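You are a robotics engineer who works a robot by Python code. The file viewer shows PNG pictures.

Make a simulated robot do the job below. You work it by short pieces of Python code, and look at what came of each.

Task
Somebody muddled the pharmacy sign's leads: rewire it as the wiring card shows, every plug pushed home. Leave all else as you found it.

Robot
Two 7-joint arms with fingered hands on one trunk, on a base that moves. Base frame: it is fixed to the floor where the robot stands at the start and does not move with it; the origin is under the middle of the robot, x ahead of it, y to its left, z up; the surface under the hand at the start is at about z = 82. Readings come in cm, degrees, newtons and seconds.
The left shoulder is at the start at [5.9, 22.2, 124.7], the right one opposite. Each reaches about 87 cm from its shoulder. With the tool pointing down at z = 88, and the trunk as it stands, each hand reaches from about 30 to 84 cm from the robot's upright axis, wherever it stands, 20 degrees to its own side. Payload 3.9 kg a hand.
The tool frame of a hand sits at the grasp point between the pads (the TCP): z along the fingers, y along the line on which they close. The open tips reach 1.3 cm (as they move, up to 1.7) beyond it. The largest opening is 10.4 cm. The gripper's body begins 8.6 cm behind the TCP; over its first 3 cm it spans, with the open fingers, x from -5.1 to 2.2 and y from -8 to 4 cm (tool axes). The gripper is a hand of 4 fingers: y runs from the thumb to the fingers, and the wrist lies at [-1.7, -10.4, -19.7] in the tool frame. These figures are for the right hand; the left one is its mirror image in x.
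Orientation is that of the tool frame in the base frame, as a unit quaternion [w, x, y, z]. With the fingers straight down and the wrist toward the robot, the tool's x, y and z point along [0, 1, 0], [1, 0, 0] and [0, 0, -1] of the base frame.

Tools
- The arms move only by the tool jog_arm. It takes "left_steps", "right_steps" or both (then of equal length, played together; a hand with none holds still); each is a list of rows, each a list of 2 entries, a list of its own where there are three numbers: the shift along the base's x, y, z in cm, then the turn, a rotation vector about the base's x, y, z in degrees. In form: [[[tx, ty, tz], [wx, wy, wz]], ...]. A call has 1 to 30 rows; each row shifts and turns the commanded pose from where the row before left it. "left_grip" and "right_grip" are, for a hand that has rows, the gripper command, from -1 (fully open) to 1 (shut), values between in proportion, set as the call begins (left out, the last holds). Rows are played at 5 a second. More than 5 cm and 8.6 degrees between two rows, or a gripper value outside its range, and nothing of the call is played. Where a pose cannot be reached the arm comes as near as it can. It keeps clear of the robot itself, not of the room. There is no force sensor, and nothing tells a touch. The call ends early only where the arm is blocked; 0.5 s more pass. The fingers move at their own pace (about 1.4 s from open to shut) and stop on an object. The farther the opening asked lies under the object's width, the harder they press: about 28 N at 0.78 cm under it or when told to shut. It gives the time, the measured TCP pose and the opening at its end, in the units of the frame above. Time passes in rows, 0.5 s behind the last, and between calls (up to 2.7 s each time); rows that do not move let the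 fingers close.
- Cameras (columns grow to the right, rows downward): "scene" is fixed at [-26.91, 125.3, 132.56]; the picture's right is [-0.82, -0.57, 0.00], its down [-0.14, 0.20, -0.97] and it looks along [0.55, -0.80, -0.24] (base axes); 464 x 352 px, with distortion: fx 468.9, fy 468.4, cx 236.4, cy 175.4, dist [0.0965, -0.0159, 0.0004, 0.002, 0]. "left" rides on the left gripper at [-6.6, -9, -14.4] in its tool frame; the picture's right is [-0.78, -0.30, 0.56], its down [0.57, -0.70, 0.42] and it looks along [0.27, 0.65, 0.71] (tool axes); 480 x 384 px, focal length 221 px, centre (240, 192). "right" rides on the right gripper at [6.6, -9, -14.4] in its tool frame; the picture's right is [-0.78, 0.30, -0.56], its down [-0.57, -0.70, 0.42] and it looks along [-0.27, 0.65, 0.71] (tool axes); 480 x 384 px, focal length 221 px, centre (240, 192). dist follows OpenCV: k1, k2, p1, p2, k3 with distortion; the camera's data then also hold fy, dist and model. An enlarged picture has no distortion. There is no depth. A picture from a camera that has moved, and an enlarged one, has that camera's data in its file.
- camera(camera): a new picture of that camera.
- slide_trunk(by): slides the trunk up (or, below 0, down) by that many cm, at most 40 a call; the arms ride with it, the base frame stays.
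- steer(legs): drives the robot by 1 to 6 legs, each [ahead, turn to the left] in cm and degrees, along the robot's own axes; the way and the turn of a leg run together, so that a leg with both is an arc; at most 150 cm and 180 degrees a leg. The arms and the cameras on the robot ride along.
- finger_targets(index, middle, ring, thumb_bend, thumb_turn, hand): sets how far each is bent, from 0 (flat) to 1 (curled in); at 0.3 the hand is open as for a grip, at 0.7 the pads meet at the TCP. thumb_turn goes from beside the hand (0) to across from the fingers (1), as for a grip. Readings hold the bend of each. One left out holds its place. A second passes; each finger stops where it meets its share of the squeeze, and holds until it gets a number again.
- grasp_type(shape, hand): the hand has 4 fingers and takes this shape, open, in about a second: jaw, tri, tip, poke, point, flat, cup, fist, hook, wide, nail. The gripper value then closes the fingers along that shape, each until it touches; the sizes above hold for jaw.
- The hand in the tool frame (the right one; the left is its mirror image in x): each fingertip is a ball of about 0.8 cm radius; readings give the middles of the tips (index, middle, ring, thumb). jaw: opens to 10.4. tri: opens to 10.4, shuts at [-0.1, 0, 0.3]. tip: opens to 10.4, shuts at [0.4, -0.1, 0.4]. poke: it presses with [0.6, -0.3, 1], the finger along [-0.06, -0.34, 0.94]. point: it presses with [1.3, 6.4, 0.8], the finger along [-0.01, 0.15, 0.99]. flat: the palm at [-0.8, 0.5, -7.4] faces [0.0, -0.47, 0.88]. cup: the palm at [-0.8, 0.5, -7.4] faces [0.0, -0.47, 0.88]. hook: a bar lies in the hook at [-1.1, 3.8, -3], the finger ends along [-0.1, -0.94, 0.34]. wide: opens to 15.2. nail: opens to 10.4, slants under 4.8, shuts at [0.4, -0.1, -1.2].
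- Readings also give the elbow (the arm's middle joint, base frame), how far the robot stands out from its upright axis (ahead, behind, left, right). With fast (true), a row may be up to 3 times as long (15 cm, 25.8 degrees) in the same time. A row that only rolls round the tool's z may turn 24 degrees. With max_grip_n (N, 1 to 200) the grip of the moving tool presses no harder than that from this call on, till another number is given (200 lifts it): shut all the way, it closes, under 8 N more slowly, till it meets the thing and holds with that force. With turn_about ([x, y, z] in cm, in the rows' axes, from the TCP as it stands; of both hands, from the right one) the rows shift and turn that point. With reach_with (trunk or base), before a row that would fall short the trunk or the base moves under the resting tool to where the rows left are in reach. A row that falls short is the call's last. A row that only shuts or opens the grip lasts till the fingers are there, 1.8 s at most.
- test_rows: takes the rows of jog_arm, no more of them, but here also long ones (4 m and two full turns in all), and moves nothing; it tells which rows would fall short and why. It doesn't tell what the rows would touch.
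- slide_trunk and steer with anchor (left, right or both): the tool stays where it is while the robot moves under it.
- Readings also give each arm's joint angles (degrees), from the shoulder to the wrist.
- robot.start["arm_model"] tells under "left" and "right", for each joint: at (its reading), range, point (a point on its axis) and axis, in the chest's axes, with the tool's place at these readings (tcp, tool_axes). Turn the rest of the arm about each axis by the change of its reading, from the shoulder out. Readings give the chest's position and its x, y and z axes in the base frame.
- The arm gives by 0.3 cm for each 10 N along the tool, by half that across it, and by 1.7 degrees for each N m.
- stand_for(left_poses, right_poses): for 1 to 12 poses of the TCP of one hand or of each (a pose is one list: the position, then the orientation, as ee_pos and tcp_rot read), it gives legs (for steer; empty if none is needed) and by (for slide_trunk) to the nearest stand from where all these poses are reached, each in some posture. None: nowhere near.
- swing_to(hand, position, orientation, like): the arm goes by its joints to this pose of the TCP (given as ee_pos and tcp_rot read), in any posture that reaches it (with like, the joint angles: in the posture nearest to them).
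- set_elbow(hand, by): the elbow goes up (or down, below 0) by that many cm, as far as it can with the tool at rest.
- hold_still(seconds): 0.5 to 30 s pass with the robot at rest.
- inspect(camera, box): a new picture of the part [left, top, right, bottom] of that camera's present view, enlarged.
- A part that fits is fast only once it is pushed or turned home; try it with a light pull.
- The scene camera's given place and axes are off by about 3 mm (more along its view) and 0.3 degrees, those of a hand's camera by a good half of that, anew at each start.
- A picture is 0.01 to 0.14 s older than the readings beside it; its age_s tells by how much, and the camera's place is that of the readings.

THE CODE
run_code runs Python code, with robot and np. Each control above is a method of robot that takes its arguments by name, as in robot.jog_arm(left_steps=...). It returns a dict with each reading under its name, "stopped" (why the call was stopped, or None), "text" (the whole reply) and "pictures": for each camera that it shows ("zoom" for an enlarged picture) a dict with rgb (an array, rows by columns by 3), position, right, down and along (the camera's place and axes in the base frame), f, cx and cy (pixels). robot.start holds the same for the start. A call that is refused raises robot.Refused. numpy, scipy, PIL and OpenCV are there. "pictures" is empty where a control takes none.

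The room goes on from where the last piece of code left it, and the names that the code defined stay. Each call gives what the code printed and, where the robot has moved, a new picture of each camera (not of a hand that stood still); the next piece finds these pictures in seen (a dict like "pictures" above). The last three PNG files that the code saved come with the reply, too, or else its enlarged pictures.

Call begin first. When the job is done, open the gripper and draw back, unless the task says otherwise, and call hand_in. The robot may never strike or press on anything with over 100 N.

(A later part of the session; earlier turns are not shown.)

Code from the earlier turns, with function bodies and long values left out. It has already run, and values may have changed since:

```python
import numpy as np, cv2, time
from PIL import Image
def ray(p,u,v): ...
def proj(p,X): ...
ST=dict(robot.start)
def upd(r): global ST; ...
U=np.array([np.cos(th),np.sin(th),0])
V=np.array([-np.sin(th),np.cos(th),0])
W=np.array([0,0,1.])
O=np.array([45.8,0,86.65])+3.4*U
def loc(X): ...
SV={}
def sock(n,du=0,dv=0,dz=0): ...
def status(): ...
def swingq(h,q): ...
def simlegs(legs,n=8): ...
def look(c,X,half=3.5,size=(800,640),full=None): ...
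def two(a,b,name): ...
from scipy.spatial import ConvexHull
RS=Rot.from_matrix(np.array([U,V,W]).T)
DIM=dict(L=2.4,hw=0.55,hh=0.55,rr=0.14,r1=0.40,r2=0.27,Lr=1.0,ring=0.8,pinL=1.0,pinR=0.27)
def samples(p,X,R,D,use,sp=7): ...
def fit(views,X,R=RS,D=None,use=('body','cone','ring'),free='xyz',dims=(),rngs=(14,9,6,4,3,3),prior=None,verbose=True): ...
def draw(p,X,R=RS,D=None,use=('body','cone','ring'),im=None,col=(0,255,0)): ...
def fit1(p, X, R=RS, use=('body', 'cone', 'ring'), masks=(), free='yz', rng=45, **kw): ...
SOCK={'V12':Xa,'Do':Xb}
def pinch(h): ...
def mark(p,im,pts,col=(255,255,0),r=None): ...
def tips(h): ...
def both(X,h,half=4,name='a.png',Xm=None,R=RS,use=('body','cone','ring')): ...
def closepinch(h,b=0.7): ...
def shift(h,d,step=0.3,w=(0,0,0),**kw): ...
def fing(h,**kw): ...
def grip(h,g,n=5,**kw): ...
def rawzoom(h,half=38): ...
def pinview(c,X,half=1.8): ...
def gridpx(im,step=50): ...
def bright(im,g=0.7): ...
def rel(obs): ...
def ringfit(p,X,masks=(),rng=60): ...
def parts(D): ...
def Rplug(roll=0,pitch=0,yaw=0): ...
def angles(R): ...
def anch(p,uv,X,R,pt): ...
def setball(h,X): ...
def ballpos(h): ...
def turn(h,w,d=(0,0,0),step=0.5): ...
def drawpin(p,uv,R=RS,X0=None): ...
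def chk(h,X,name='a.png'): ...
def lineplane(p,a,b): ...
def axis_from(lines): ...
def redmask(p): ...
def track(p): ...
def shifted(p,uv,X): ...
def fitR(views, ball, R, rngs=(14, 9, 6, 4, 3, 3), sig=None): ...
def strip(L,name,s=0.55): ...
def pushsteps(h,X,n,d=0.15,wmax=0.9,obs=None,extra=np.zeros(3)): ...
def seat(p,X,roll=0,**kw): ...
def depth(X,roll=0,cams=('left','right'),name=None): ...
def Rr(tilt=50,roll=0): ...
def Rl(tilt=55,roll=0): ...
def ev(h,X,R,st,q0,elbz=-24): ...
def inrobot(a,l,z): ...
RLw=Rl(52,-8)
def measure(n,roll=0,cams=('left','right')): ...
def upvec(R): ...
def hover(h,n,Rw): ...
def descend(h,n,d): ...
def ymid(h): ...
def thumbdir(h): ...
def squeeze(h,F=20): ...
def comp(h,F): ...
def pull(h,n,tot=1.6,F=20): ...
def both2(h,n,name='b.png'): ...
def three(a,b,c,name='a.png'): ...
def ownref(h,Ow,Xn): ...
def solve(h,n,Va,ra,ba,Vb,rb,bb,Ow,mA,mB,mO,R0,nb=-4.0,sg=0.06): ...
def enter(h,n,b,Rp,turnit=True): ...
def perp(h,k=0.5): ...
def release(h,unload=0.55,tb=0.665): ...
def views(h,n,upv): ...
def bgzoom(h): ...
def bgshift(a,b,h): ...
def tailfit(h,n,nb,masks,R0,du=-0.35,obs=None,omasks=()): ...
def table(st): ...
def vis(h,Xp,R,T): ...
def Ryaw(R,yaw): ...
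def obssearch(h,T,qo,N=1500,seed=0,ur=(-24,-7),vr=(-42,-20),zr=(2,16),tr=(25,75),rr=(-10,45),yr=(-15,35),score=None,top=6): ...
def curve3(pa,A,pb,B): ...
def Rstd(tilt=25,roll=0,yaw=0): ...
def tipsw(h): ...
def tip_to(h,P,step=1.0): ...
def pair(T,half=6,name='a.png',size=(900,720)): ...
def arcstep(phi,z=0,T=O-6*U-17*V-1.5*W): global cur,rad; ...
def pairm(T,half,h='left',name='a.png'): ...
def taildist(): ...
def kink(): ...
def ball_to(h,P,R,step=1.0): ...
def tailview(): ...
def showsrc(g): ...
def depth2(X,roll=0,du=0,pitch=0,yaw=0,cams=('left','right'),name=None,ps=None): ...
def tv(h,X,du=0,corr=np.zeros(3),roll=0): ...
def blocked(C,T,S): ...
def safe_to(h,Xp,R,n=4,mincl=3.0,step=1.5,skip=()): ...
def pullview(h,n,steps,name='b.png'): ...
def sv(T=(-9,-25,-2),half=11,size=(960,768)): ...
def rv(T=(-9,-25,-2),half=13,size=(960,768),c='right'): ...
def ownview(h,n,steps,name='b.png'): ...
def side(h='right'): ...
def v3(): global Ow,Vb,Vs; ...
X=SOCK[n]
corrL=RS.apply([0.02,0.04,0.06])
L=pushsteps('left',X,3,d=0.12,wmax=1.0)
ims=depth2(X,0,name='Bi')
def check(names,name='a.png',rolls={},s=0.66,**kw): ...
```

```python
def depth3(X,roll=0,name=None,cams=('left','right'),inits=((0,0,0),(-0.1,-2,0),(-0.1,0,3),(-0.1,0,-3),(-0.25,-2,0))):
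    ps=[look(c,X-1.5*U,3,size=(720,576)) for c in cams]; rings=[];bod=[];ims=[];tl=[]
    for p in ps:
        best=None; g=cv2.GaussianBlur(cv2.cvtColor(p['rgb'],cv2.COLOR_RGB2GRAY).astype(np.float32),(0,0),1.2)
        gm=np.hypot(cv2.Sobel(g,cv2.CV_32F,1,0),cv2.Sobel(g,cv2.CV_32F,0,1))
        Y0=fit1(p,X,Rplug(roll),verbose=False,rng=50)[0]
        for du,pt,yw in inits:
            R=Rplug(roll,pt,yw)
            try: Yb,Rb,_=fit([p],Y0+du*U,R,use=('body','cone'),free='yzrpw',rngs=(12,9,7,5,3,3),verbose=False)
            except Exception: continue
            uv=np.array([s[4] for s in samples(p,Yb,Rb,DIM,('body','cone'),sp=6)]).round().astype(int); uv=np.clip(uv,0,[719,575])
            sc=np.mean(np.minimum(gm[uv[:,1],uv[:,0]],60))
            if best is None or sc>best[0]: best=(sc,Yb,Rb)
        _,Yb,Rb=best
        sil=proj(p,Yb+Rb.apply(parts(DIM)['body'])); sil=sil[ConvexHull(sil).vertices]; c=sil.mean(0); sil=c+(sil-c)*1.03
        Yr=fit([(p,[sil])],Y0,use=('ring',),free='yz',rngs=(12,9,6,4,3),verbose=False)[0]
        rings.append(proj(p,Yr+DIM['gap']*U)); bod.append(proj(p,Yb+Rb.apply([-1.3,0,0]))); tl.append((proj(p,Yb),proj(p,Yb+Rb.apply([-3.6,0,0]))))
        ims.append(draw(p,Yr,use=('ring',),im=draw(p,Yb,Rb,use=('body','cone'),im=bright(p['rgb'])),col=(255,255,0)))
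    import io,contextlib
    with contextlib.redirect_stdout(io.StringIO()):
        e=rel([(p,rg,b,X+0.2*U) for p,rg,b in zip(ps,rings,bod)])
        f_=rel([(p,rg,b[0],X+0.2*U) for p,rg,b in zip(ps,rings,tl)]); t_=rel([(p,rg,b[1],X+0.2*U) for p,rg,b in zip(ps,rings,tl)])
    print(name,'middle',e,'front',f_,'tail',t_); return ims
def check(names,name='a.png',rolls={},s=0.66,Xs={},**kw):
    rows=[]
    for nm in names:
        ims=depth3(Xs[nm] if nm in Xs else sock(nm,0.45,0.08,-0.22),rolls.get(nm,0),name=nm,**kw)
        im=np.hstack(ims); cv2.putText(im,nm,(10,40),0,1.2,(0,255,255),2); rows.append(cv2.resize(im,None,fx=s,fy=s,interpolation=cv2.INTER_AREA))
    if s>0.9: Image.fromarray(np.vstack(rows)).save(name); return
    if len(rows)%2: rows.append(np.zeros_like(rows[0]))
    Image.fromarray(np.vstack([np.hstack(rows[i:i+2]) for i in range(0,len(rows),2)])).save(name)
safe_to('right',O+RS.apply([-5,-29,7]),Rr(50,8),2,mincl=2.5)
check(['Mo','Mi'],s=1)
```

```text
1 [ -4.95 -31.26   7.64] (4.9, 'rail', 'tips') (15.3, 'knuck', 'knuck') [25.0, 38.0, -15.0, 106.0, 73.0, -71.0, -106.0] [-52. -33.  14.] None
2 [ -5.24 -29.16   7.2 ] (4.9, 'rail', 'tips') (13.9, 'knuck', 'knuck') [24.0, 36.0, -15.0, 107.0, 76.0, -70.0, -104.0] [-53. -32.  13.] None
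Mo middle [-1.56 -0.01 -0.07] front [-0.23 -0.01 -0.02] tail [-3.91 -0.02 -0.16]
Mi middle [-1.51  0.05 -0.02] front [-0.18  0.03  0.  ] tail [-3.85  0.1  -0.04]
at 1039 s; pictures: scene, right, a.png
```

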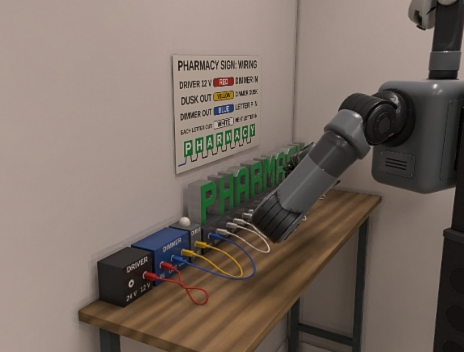

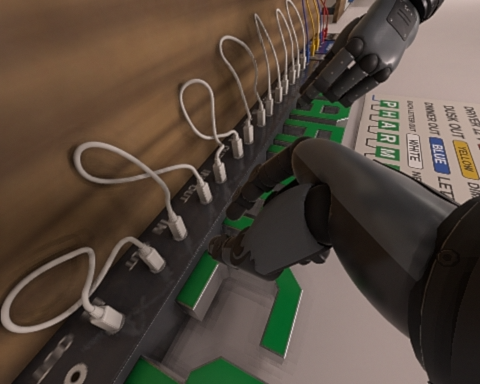

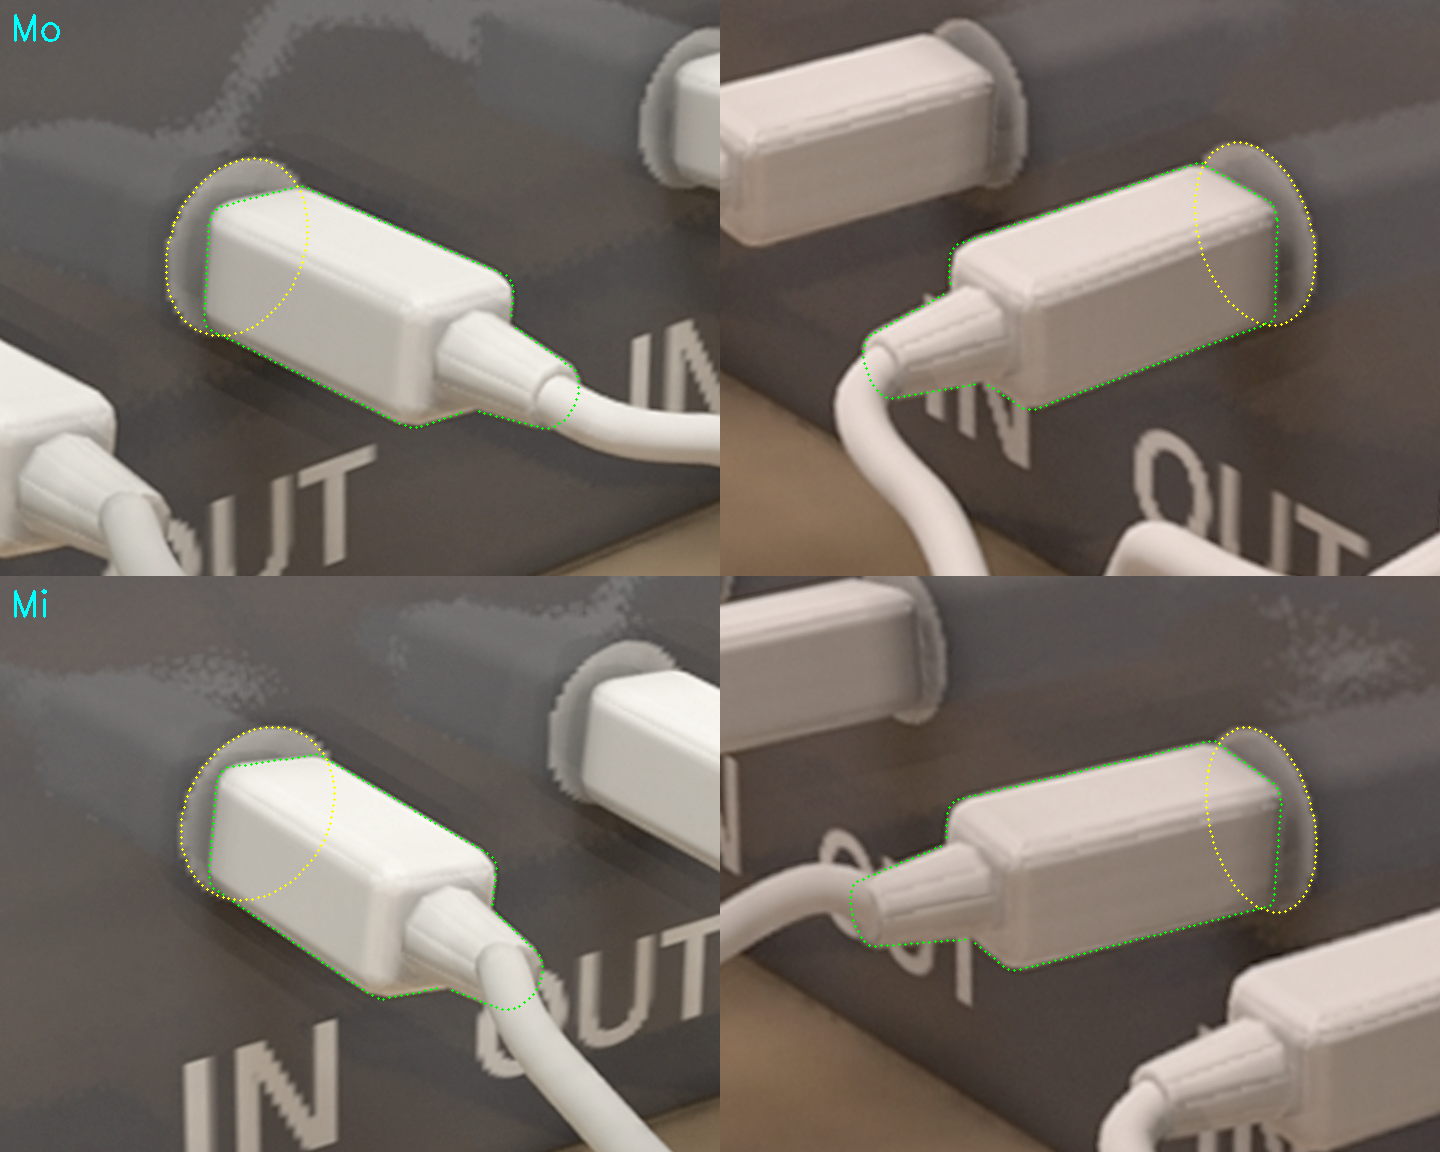

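```python
safe_to('right',O+RS.apply([-12,-33,10]),Rr(52,22),2,mincl=2.5)
safe_to('left',O+RS.apply([-5,-15,9]),Ryaw(Rl(50,-8),-8),3,mincl=2.5)
check(['Yi','Co'],rolls={'Yi':-32},s=1)
safe_to('left',O+RS.apply([-14,-8,20]),Rl(50,-8),3,mincl=2.5)
ims=[]
for nm in ['Yi','Co','Ci','Bo','Bi','Mo','Mi','Ro']:
    Xs=sock(nm,0.5,0.08,-0.22)
    p=look('scene',Xs-1.0*U,3,size=(720,576)); im=bright(p['rgb'],0.8); cv2.putText(im,nm,(10,40),0,1.2,(0,255,255),2); ims.append(im)
strip(ims,'b.png',0.66)
```

```text
1 [ -8.55 -31.19   8.53] (6.3, 'side', 'fore') (15.2, 'knuck', 'knuck') [20.0, 41.0, -12.0, 114.0, 74.0, -72.0, -105.0] [-55. -33.  14.] None
2 [-11.95 -32.85  10.  ] (6.6, 'side', 'fore') (16.9, 'knuck', 'knuck') [14.0, 46.0, -10.0, 122.0, 71.0, -72.0, -106.0] [-59. -34.  14.] None
1 [-5.73 -7.1   7.52] (5.7, 'rail', 'tips') (13.4, 'knuck', 'knuck') [16.0, 42.0, -52.0, 130.0, -14.0, -56.0, -0.0] [-22.  39.  12.] None
2 [ -5.23 -11.     8.59] (5.8, 'letters', 'curl') (10.0, 'knuck', 'knuck') [23.0, 38.0, -53.0, 125.0, -8.0, -57.0, -2.0] [-20.  35.  12.] None
3 [ -5.12 -14.97   9.05] (5.6, 'letters', 'curl') (6.7, 'knuck', 'knuck') [29.0, 33.0, -55.0, 120.0, -4.0, -57.0, -4.0] [-18.  31.  12.] None
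Yi middle [-1.45  0.02  0.01] front [-0.12  0.02 -0.  ] tail [-3.79  0.03  0.02]
Co middle [-1.52 -0.02 -0.06] front [-0.22 -0.   -0.01] tail [-3.82 -0.07 -0.15]
1 [ -8.14 -12.61  12.66] (8.6, 'letters', 'tips') (8.3, 'knuck', 'knuck') [28.0, 34.0, -54.0, 130.0, -6.0, -67.0, -3.0] [-19.  33.  12.] None
2 [-11.15 -10.14  16.14] (8.7, 'table', 'upper') (11.1, 'knuck', 'knuck') [28.0, 33.0, -55.0, 138.0, -7.0, -78.0, -3.0] [-18.  32.  12.] None
3 [-13.71  -8.06  20.12] (8.8, 'table', 'upper') (14.5, 'knuck', 'knuck') [31.0, 30.0, -55.0, 144.0, -7.0, -91.0, -2.0] [-18.  30.  12.] None
at 1048 s; pictures: scene, right, left, a.png, b.png
```

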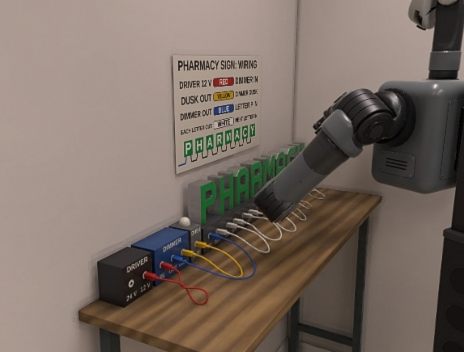

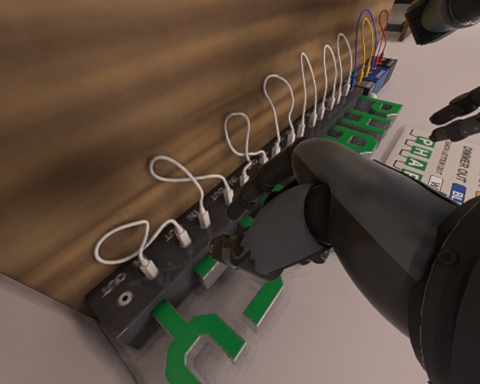

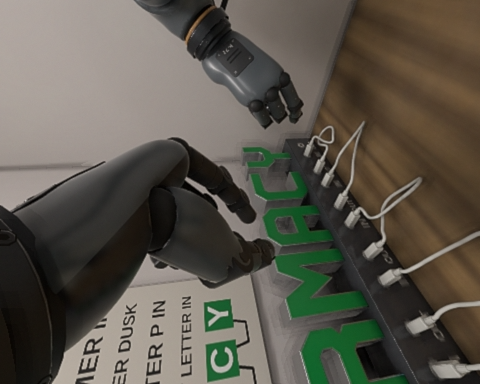

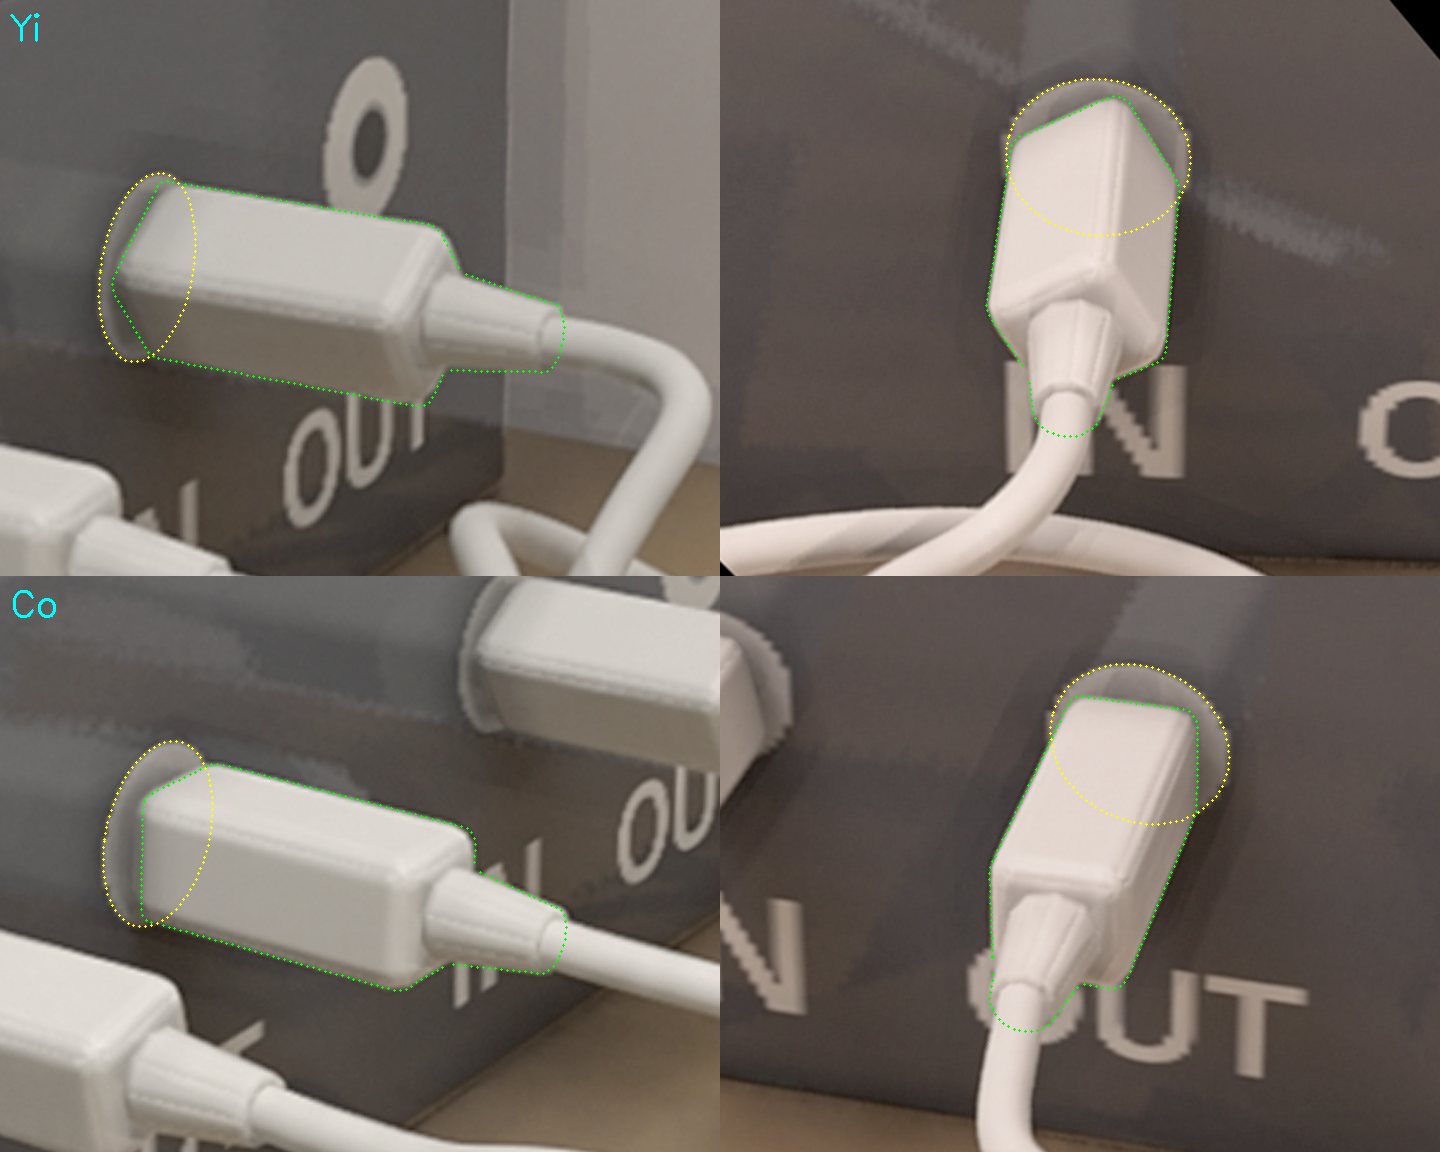

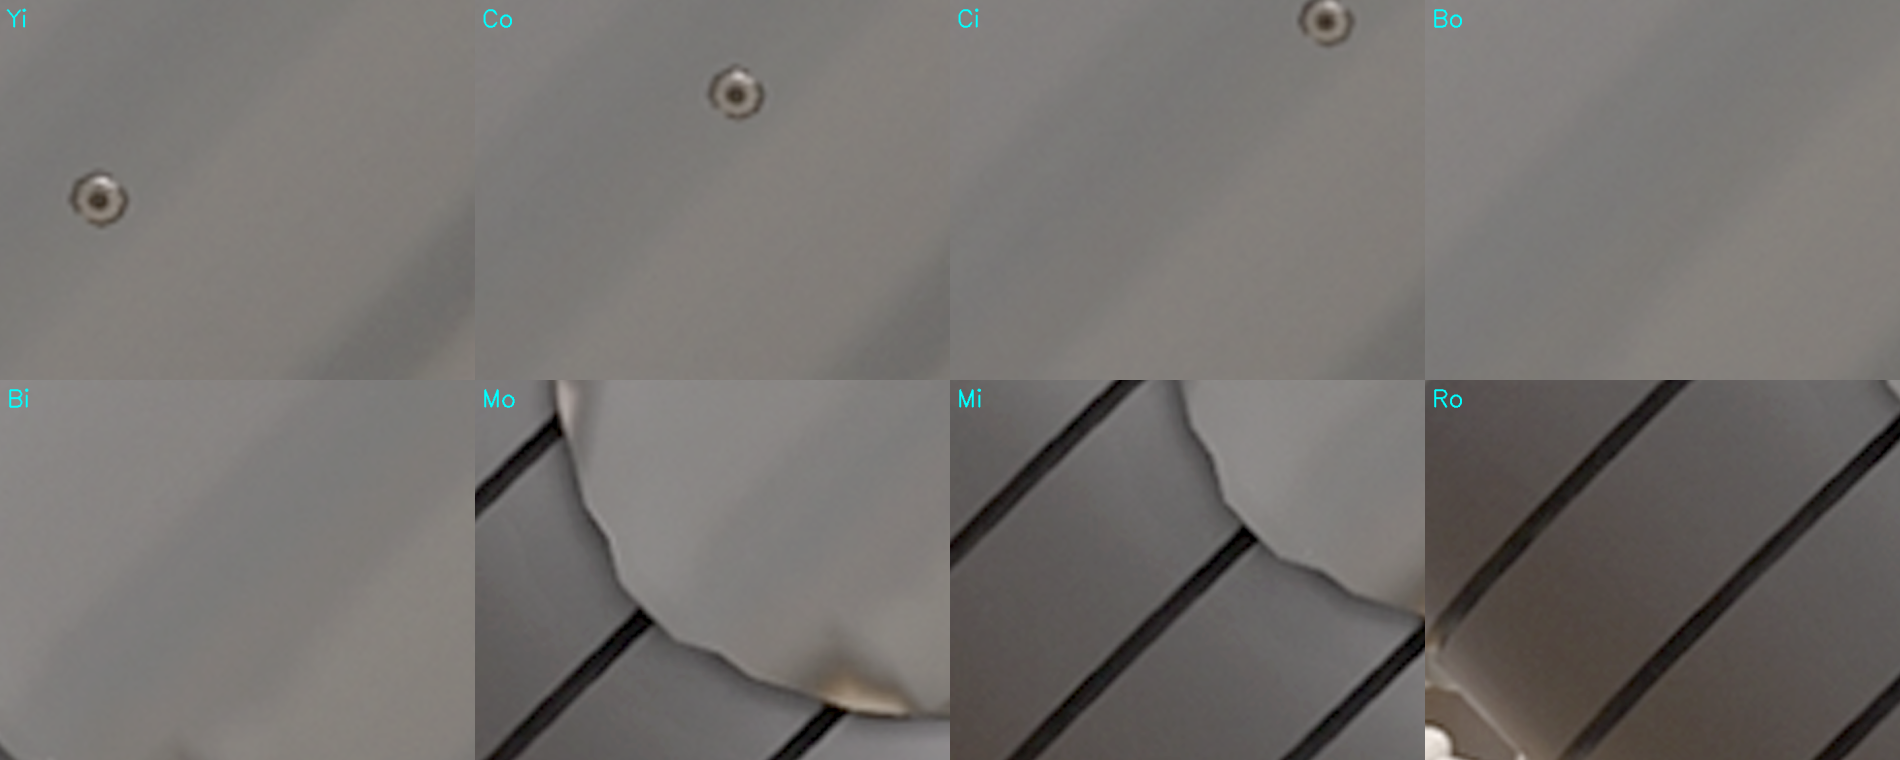

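```python
safe_to('left',O+RS.apply([-11,-12,18]),Rl(50,-8),1,mincl=2.5)
safe_to('right',O+RS.apply([-11,-30,10]),Rr(52,15),1,mincl=2.5)
r=upd(robot.slide_trunk(by=14)); print(r['stopped'],ST['chest position']); status()
safe_to('right',O+RS.apply([-7,-16,9]),Rr(50,4),4,mincl=2.5)
print(SV)
check(['Ro','Ri','Ao','Ai'],cams=('scene','right'),rolls={'Ro':-10,'Ri':-10,'Ai':-10})
```

```text
1 [-11.09 -12.13  18.  ] (9.1, 'table', 'upper') (9.9, 'knuck', 'knuck') [34.0, 27.0, -55.0, 134.0, -7.0, -85.0, -2.0] [-18.  28.  13.] None
1 [-10.93 -29.96  10.07] (7.5, 'side', 'fore') (7.8, 'knuck', 'knuck') [15.0, 42.0, -10.0, 122.0, 73.0, -72.0, -103.0] [-58. -33.  13.] None
None [-6.36, 6.03, 133.79]
clear L (14.6, 'letters', 'upper') R (7.3, 'side', 'fore') arms (7.9, 'knuck', 'knuck')
1 [ -9.68 -26.38  20.25] (9.7, 'side', 'upper') (7.4, 'tips', 'knuck') [14.0, 39.0, -16.0, 121.0, 69.0, -69.0, -101.0] [-57. -32.  25.] None
2 [ -9.08 -23.2   16.4 ] (10.0, 'letters', 'tips') (7.5, 'tips', 'knuck') [12.0, 35.0, -20.0, 119.0, 66.0, -64.0, -101.0] [-58. -30.  24.] None
3 [ -8.22 -19.58  12.7 ] (8.7, 'letters', 'tips') (8.8, 'knuck', 'fore') [11.0, 30.0, -25.0, 115.0, 61.0, -60.0, -102.0] [-57. -28.  23.] None
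4 [ -6.95 -15.94   9.02] (7.2, 'letters', 'curl') (9.2, 'knuck', 'fore') [11.0, 26.0, -30.0, 109.0, 60.0, -55.0, -103.0] [-56. -25.  21.] None
{'Pi': 30.95, 'Po': 26.95, 'Hi': 21.2, 'Ho': 17.2, 'Ai': 11.45, 'Ao': 7.449999999999999, 'Ri': 1.6999999999999993, 'Ro': -2.3000000000000007, 'Mi': -8.05, 'Mo': -12.05, 'Bi': -17.8, 'Bo': -21.8, 'Ci': -27.55, 'Co': -31.55, 'Yi': -37.3, 'Yo': -41.3, 'V12': 58.3, 'Do': 47.7}
Ro middle [-1.5  -0.04  0.02] front [-0.2   0.    0.02] tail [-3.8  -0.11  0.03]
Ri middle [-1.52  0.13 -0.02] front [-0.2   0.07  0.  ] tail [-3.84  0.23 -0.05]
Ao middle [-1.52 -0.03 -0.  ] front [-0.2  -0.01  0.01] tail [-3.85 -0.07 -0.02]
Ai middle [-1.49 -0.02  0.02] front [-0.17 -0.02  0.01] tail [-3.81 -0.02  0.03]
at 1057 s; pictures: scene, right, left, a.png
```

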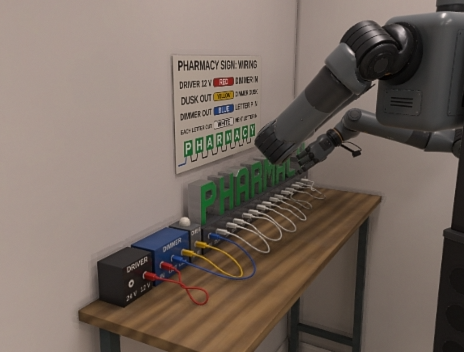

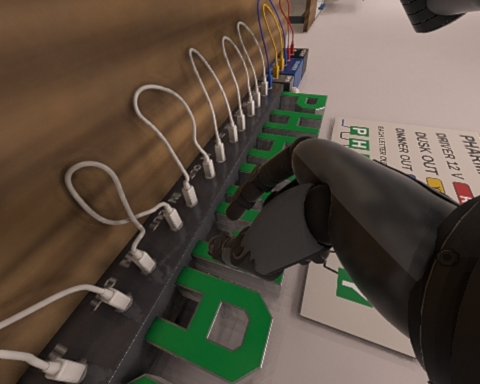

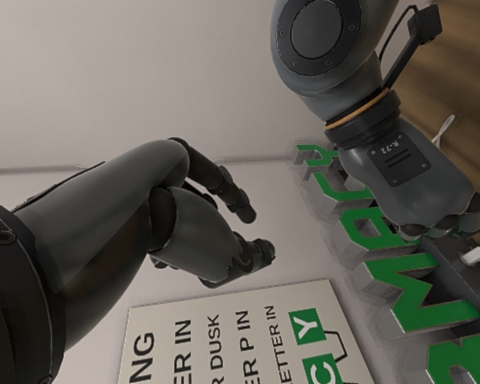

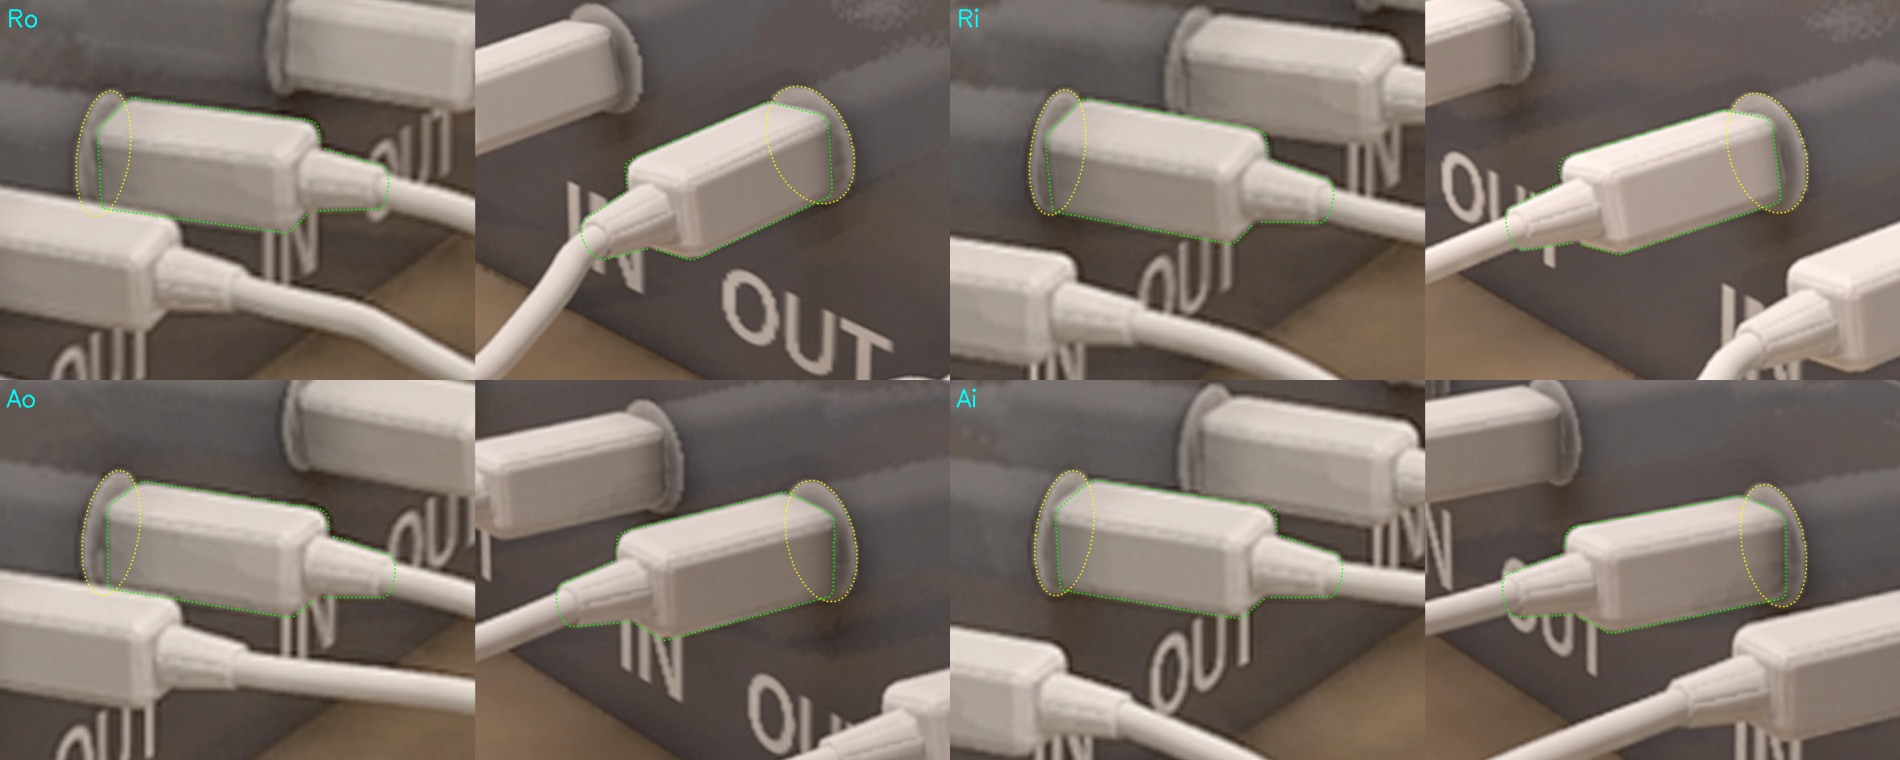

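```python
check(['Mo','Mi'],name='b.png',cams=('scene','right'))
safe_to('left',O+RS.apply([-7,2,36]),Rl(55,-8),3,mincl=2.5)
safe_to('right',O+RS.apply([-7,4,9]),Rr(50,2),5,mincl=2.5)
check(['Ho','Hi','Po','Pi'],cams=('scene','right'))
```

```text
Mo middle [-1.55 -0.   -0.07] front [-0.23  0.   -0.02] tail [-3.88 -0.01 -0.16]
Mi middle [-1.52  0.05 -0.01] front [-0.19  0.03  0.  ] tail [-3.86  0.09 -0.04]
1 [-9.9  -7.33 33.25] (15.2, 'letters', 'upper') (13.3, 'knuck', 'fore') [29.0, 35.0, -51.0, 142.0, -5.0, -83.0, -4.0] [-18.  33.  27.] None
2 [-8.07 -2.76 34.57] (15.3, 'front', 'tips') (17.2, 'tips', 'knuck') [2.0, -6.0, -37.0, 144.0, -19.0, -82.0, -52.0] [-38.  22.  19.] None
3 [-8.18 -2.72 34.6 ] (15.4, 'front', 'tips') (17.4, 'tips', 'knuck') [2.0, -7.0, -37.0, 144.0, -20.0, -82.0, -54.0] [-38.  22.  19.] None
1 [ -7.08 -12.13   8.96] (7.5, 'letters', 'curl') (15.3, 'knuck', 'fore') [10.0, 23.0, -34.0, 111.0, 54.0, -54.0, -99.0] [-56. -24.  21.] None
2 [-6.74 -7.85  9.36] (7.3, 'letters', 'curl') (12.6, 'knuck', 'fore') [10.0, 19.0, -38.0, 112.0, 46.0, -54.0, -95.0] [-55. -22.  21.] None
3 [-7.02 -3.91  8.65] (7.3, 'rail', 'tips') (11.0, 'knuck', 'fore') [9.0, 15.0, -42.0, 111.0, 40.0, -53.0, -91.0] [-55. -20.  19.] None
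4 [-6.93  0.12  9.12] (7.4, 'letters', 'curl') (9.3, 'knuck', 'fore') [10.0, 13.0, -48.0, 110.0, 34.0, -51.0, -85.0] [-54. -19.  20.] None
5 [-7.02  3.93  8.97] (7.5, 'rail', 'tips') (8.9, 'knuck', 'fore') [12.0, 12.0, -54.0, 108.0, 29.0, -48.0, -78.0] [-53. -19.  20.] None
Ho middle [-1.53 -0.02  0.01] front [-0.2  -0.02  0.01] tail [-3.86 -0.03  0.  ]
Hi middle [-1.55 -0.    0.01] front [-0.24  0.01  0.01] tail [-3.85 -0.02  0.01]
Po middle [-1.55 -0.01  0.  ] front [-0.24 -0.01  0.  ] tail [-3.87 -0.01  0.01]
Pi middle [-1.5   0.01  0.03] front [-0.18  0.03  0.03] tail [-3.81 -0.03  0.02]
at 1066 s; pictures: scene, right, left, b.png, a.png
```

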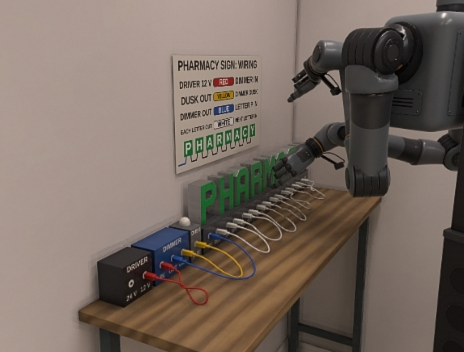

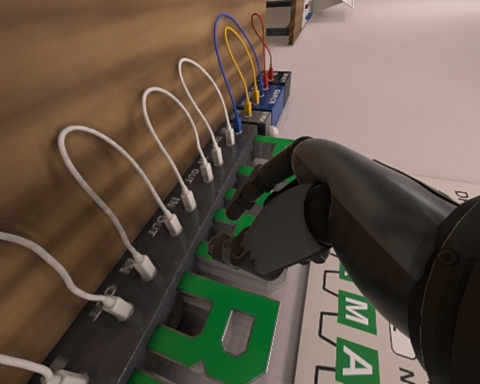

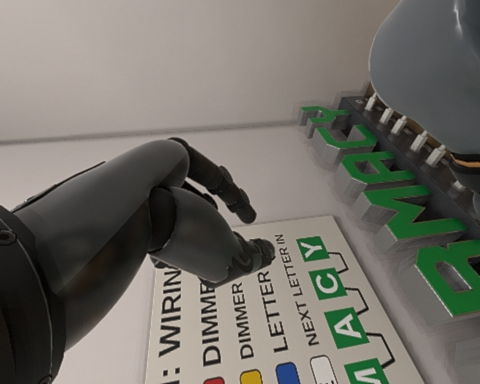

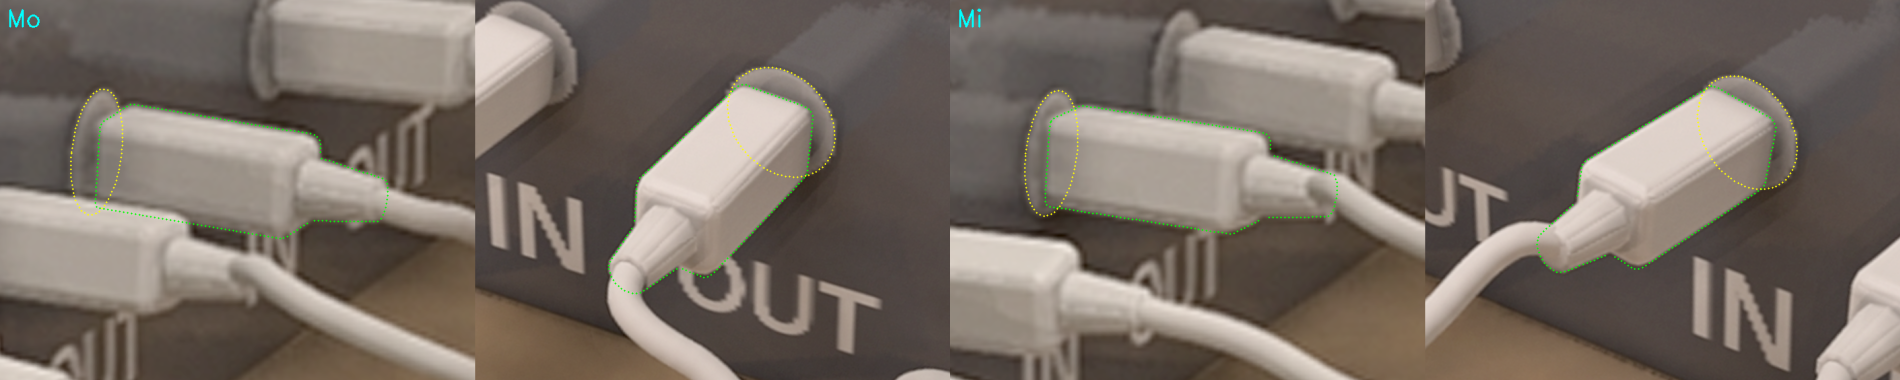

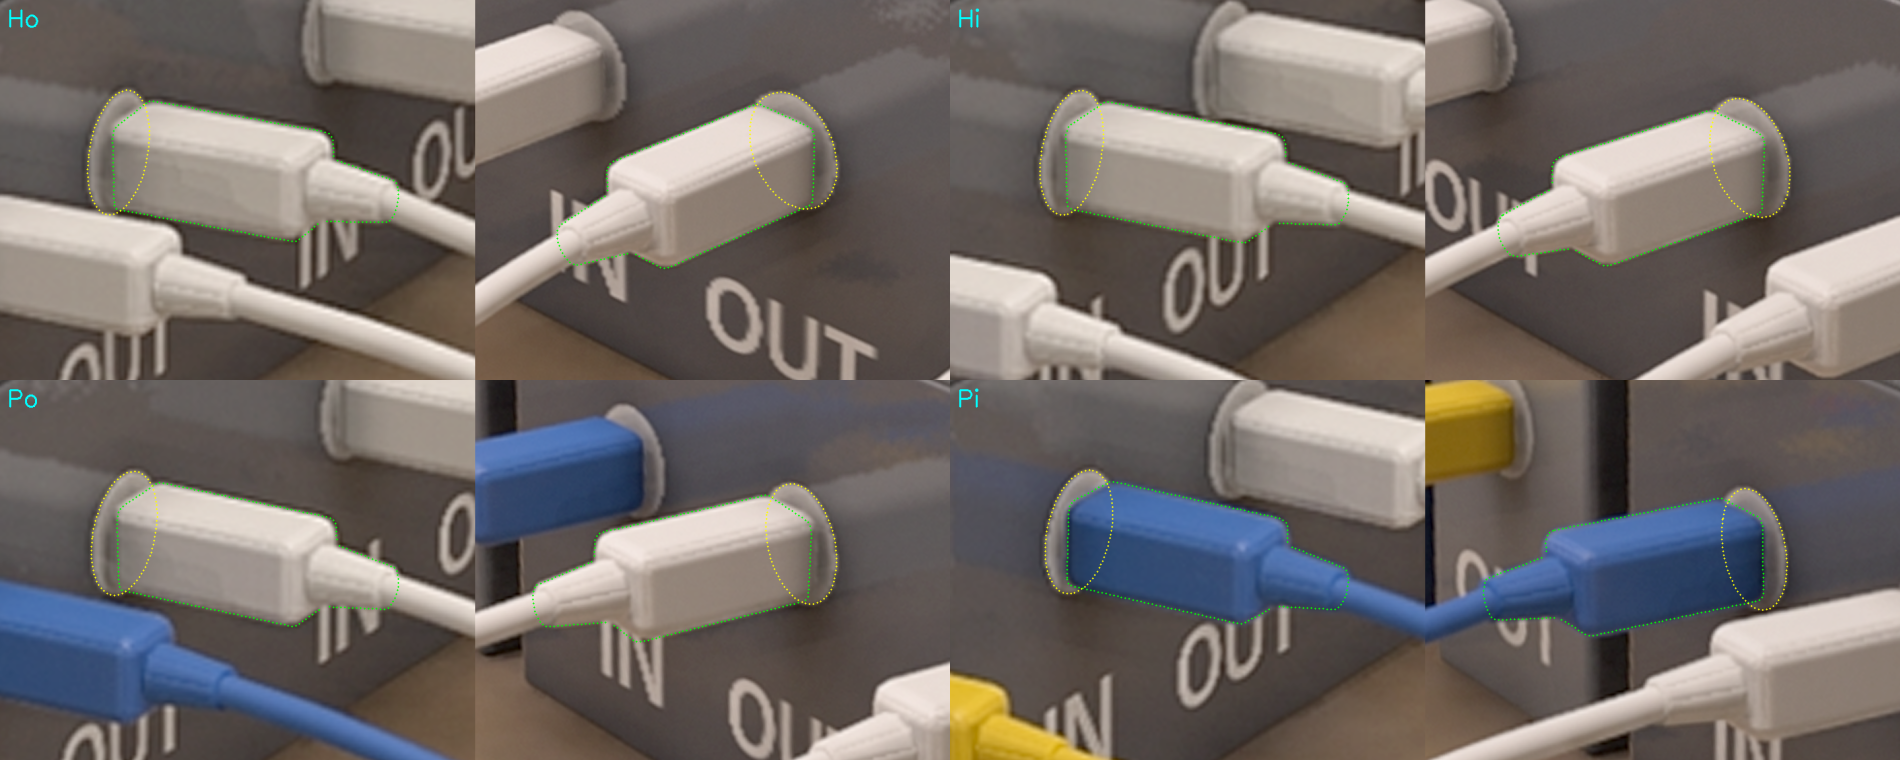

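```python
safe_to('right',O+RS.apply([-9,-18,14]),Rr(50,4),4,mincl=2.5)
print({k:loc(v) for k,v in SOCK.items()})
simlegs([[-6,0],[0,25]])
```

```text
1 [-7.74 -1.66 10.14] (8.1, 'letters', 'curl') (9.2, 'knuck', 'fore') [13.0, 21.0, -49.0, 114.0, 38.0, -48.0, -80.0] [-54. -23.  21.] None
2 [-7.87 -7.1  11.6 ] (8.4, 'letters', 'curl') (10.6, 'knuck', 'fore') [14.0, 28.0, -44.0, 117.0, 46.0, -49.0, -83.0] [-55. -26.  22.] None
3 [ -8.55 -12.45  12.69] (9.2, 'letters', 'tips') (12.9, 'tips', 'knuck') [14.0, 34.0, -38.0, 119.0, 56.0, -50.0, -88.0] [-57. -29.  24.] None
4 [ -9.06 -17.97  14.04] (9.6, 'letters', 'tips') (14.7, 'tips', 'knuck') [15.0, 40.0, -32.0, 118.0, 67.0, -52.0, -95.0] [-58. -31.  26.] None
{'V12': array([ 0.05, 58.23, -0.18]), 'Do': array([ 0.17, 47.99, -0.21]), 'Ho': array([ 0.2 , 17.42, -0.19]), 'Ai': array([ 0.22, 11.58, -0.18]), 'Ao': array([ 0.23,  7.56, -0.17]), 'Ri': array([ 0.24,  1.75, -0.15]), 'Ci': array([  0.46, -27.63,  -0.19]), 'Co': array([  0.46, -31.61,  -0.18]), 'Yi': array([  0.6 , -37.3 ,  -0.22]), 'Mi': array([ 0.44, -7.94, -0.21]), 'Mo': array([  0.52, -11.93,  -0.29]), 'Ro': array([ 0.45, -2.3 , -0.2 ]), 'Bi': array([  0.44, -17.7 ,  -0.26])}
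[-6, 0] -> -12.0 8.2 -21.3 (16.1, 'front', 'tips') (10.1, 'side', 'upper') leg 61.1
[0, 25] -> -12.0 8.2 3.7 (18.1, 'front', 'curl') (7.2, 'letters', 'tips') leg 61.6
at 1071 s; pictures: scene, right
```

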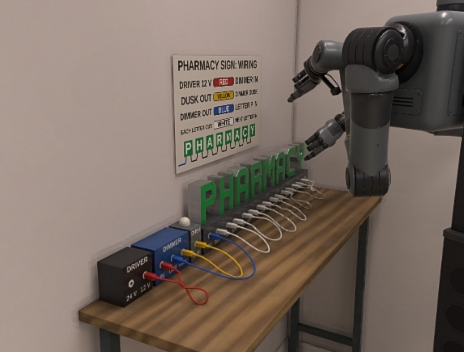

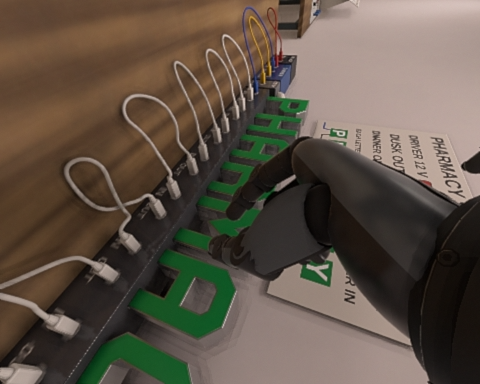

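```python
simlegs([[-7,0],[0,36]])
r=upd(robot.steer(legs=[[-7,0],[0,36]])); print(r['stopped'],ST['robot x, y, heading'],loc(pinch('left')),loc(pinch('right'))); status()
safe_to('right',O+RS.apply([-8,22,10]),Rr(50,2),4,mincl=2.5)
T=O+RS.apply([-3,48,0])
two(rv((-3,47,0),15,c='scene'),rv((-3,47,0),12,c='right'),'a.png')
```

```text
[-7, 0] -> -12.9 8.6 -21.3 (16.2, 'front', 'tips') (10.1, 'side', 'upper') leg 61.1
[0, 36] -> -12.9 8.6 14.7 (19.0, 'front', 'curl') (7.7, 'letters', 'tips') leg 61.7
None [-13.21, 9.08, 14.8] [-15.28  30.72  34.5 ] [-6.82 18.14 13.97]
clear L (21.2, 'front', 'curl') R (7.9, 'letters', 'tips') arms (14.7, 'tips', 'knuck')
1 [-7.23 19.09 12.96] (8.0, 'letters', 'tips') (14.5, 'tips', 'knuck') [11.0, 35.0, -35.0, 119.0, 50.0, -49.0, -82.0] [-40. -20.  24.] None
2 [-7.39 19.98 12.13] (8.2, 'letters', 'tips') (14.2, 'knuck', 'fore') [7.0, 28.0, -37.0, 119.0, 32.0, -48.0, -71.0] [-43. -17.  21.] None
3 [-7.62 21.14 10.87] (8.3, 'letters', 'tips') (12.8, 'knuck', 'fore') [4.0, 19.0, -38.0, 115.0, 16.0, -48.0, -63.0] [-45. -13.  19.] None
4 [-7.97 21.82  9.85] (8.4, 'letters', 'curl') (11.8, 'knuck', 'fore') [-0.0, 11.0, -40.0, 112.0, -1.0, -47.0, -54.0] [-48. -10.  18.] None
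at 1078 s; pictures: scene, right, left, a.png
```

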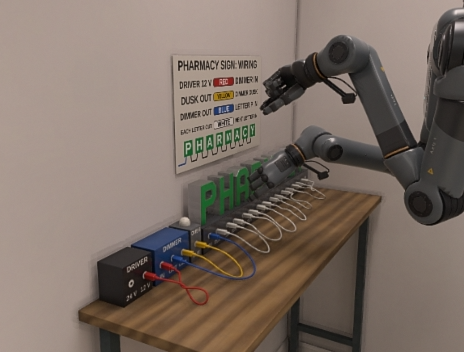

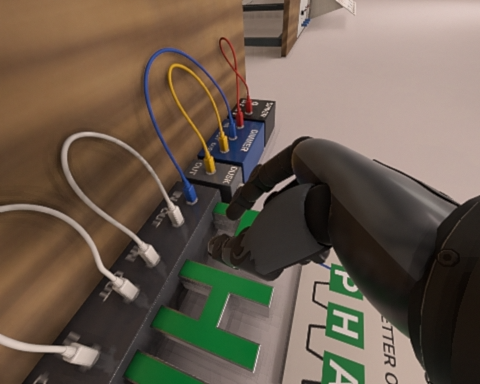

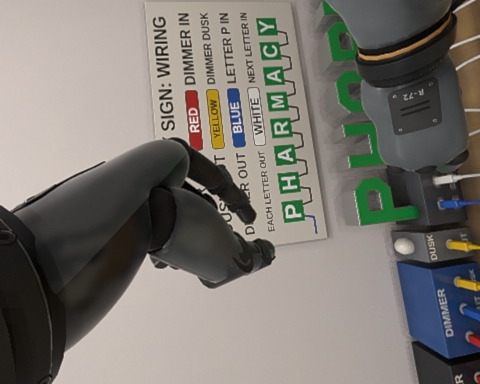

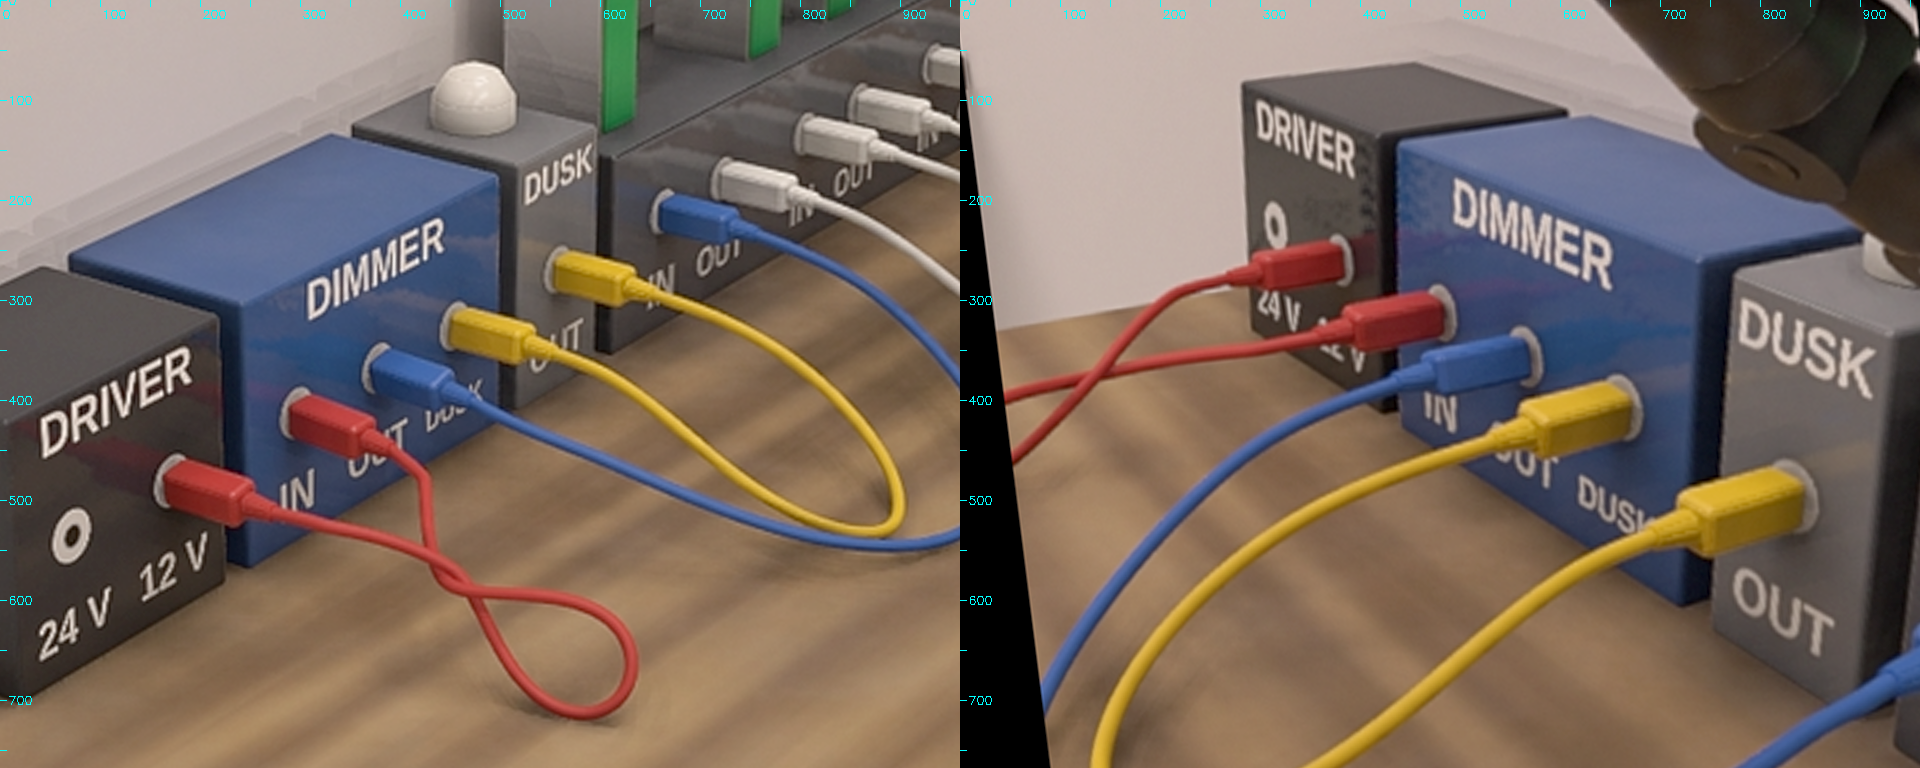

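```python
p=look('right',O+RS.apply([-3,47,0]),12,size=(960,768)); Xs={}
for nm,uv in dict(V12=(374,260),Di=(474,312),Do=(558,357),Dd=(656,408),Ku=(822,497)).items():
    o,d=ray(p,*uv); t=((O+RS.apply([0,0,-0.2])-o)@W)/(d@W); t2=((O+0.4*U-o)@U)/(d@U); print(nm,loc(o+d*t),loc(o+d*t2))
    v=loc(o+d*t2)[1]; Xs[nm]=O+RS.apply([0.2,v,-0.2])
check(['Ku','Dd','Do','Di','V12'],cams=('scene','right'),Xs=Xs,rolls={})
```

```text
V12 [-0.03 58.27 -0.2 ] [ 0.4  59.1  -0.49]
Di [ 0.05 52.34 -0.2 ] [ 0.4  52.93 -0.43]
Do [ 0.05 48.04 -0.2 ] [ 0.4  48.57 -0.43]
Dd [ 0.1  43.83 -0.2 ] [ 0.4  44.21 -0.4 ]
Ku [ 0.09 37.87 -0.2 ] [ 0.4  38.19 -0.4 ]
Ku middle [-1.51  0.01  0.01] front [-0.19  0.01  0.01] tail [-3.84  0.02  0.01]
Dd middle [-1.51 -0.04 -0.01] front [-0.18 -0.03 -0.  ] tail [-3.85 -0.07 -0.02]
Do middle [-1.5   0.13 -0.02] front [-0.15  0.03  0.01] tail [-3.87  0.29 -0.06]
Di middle [-1.47  0.19  0.03] front [-0.06  0.2   0.09] tail [-3.94  0.19 -0.07]
V12 middle [-1.49 -0.04  0.09] front [-0.14  0.02  0.09] tail [-3.87 -0.15  0.08]
at 1078 s; pictures: a.png
```

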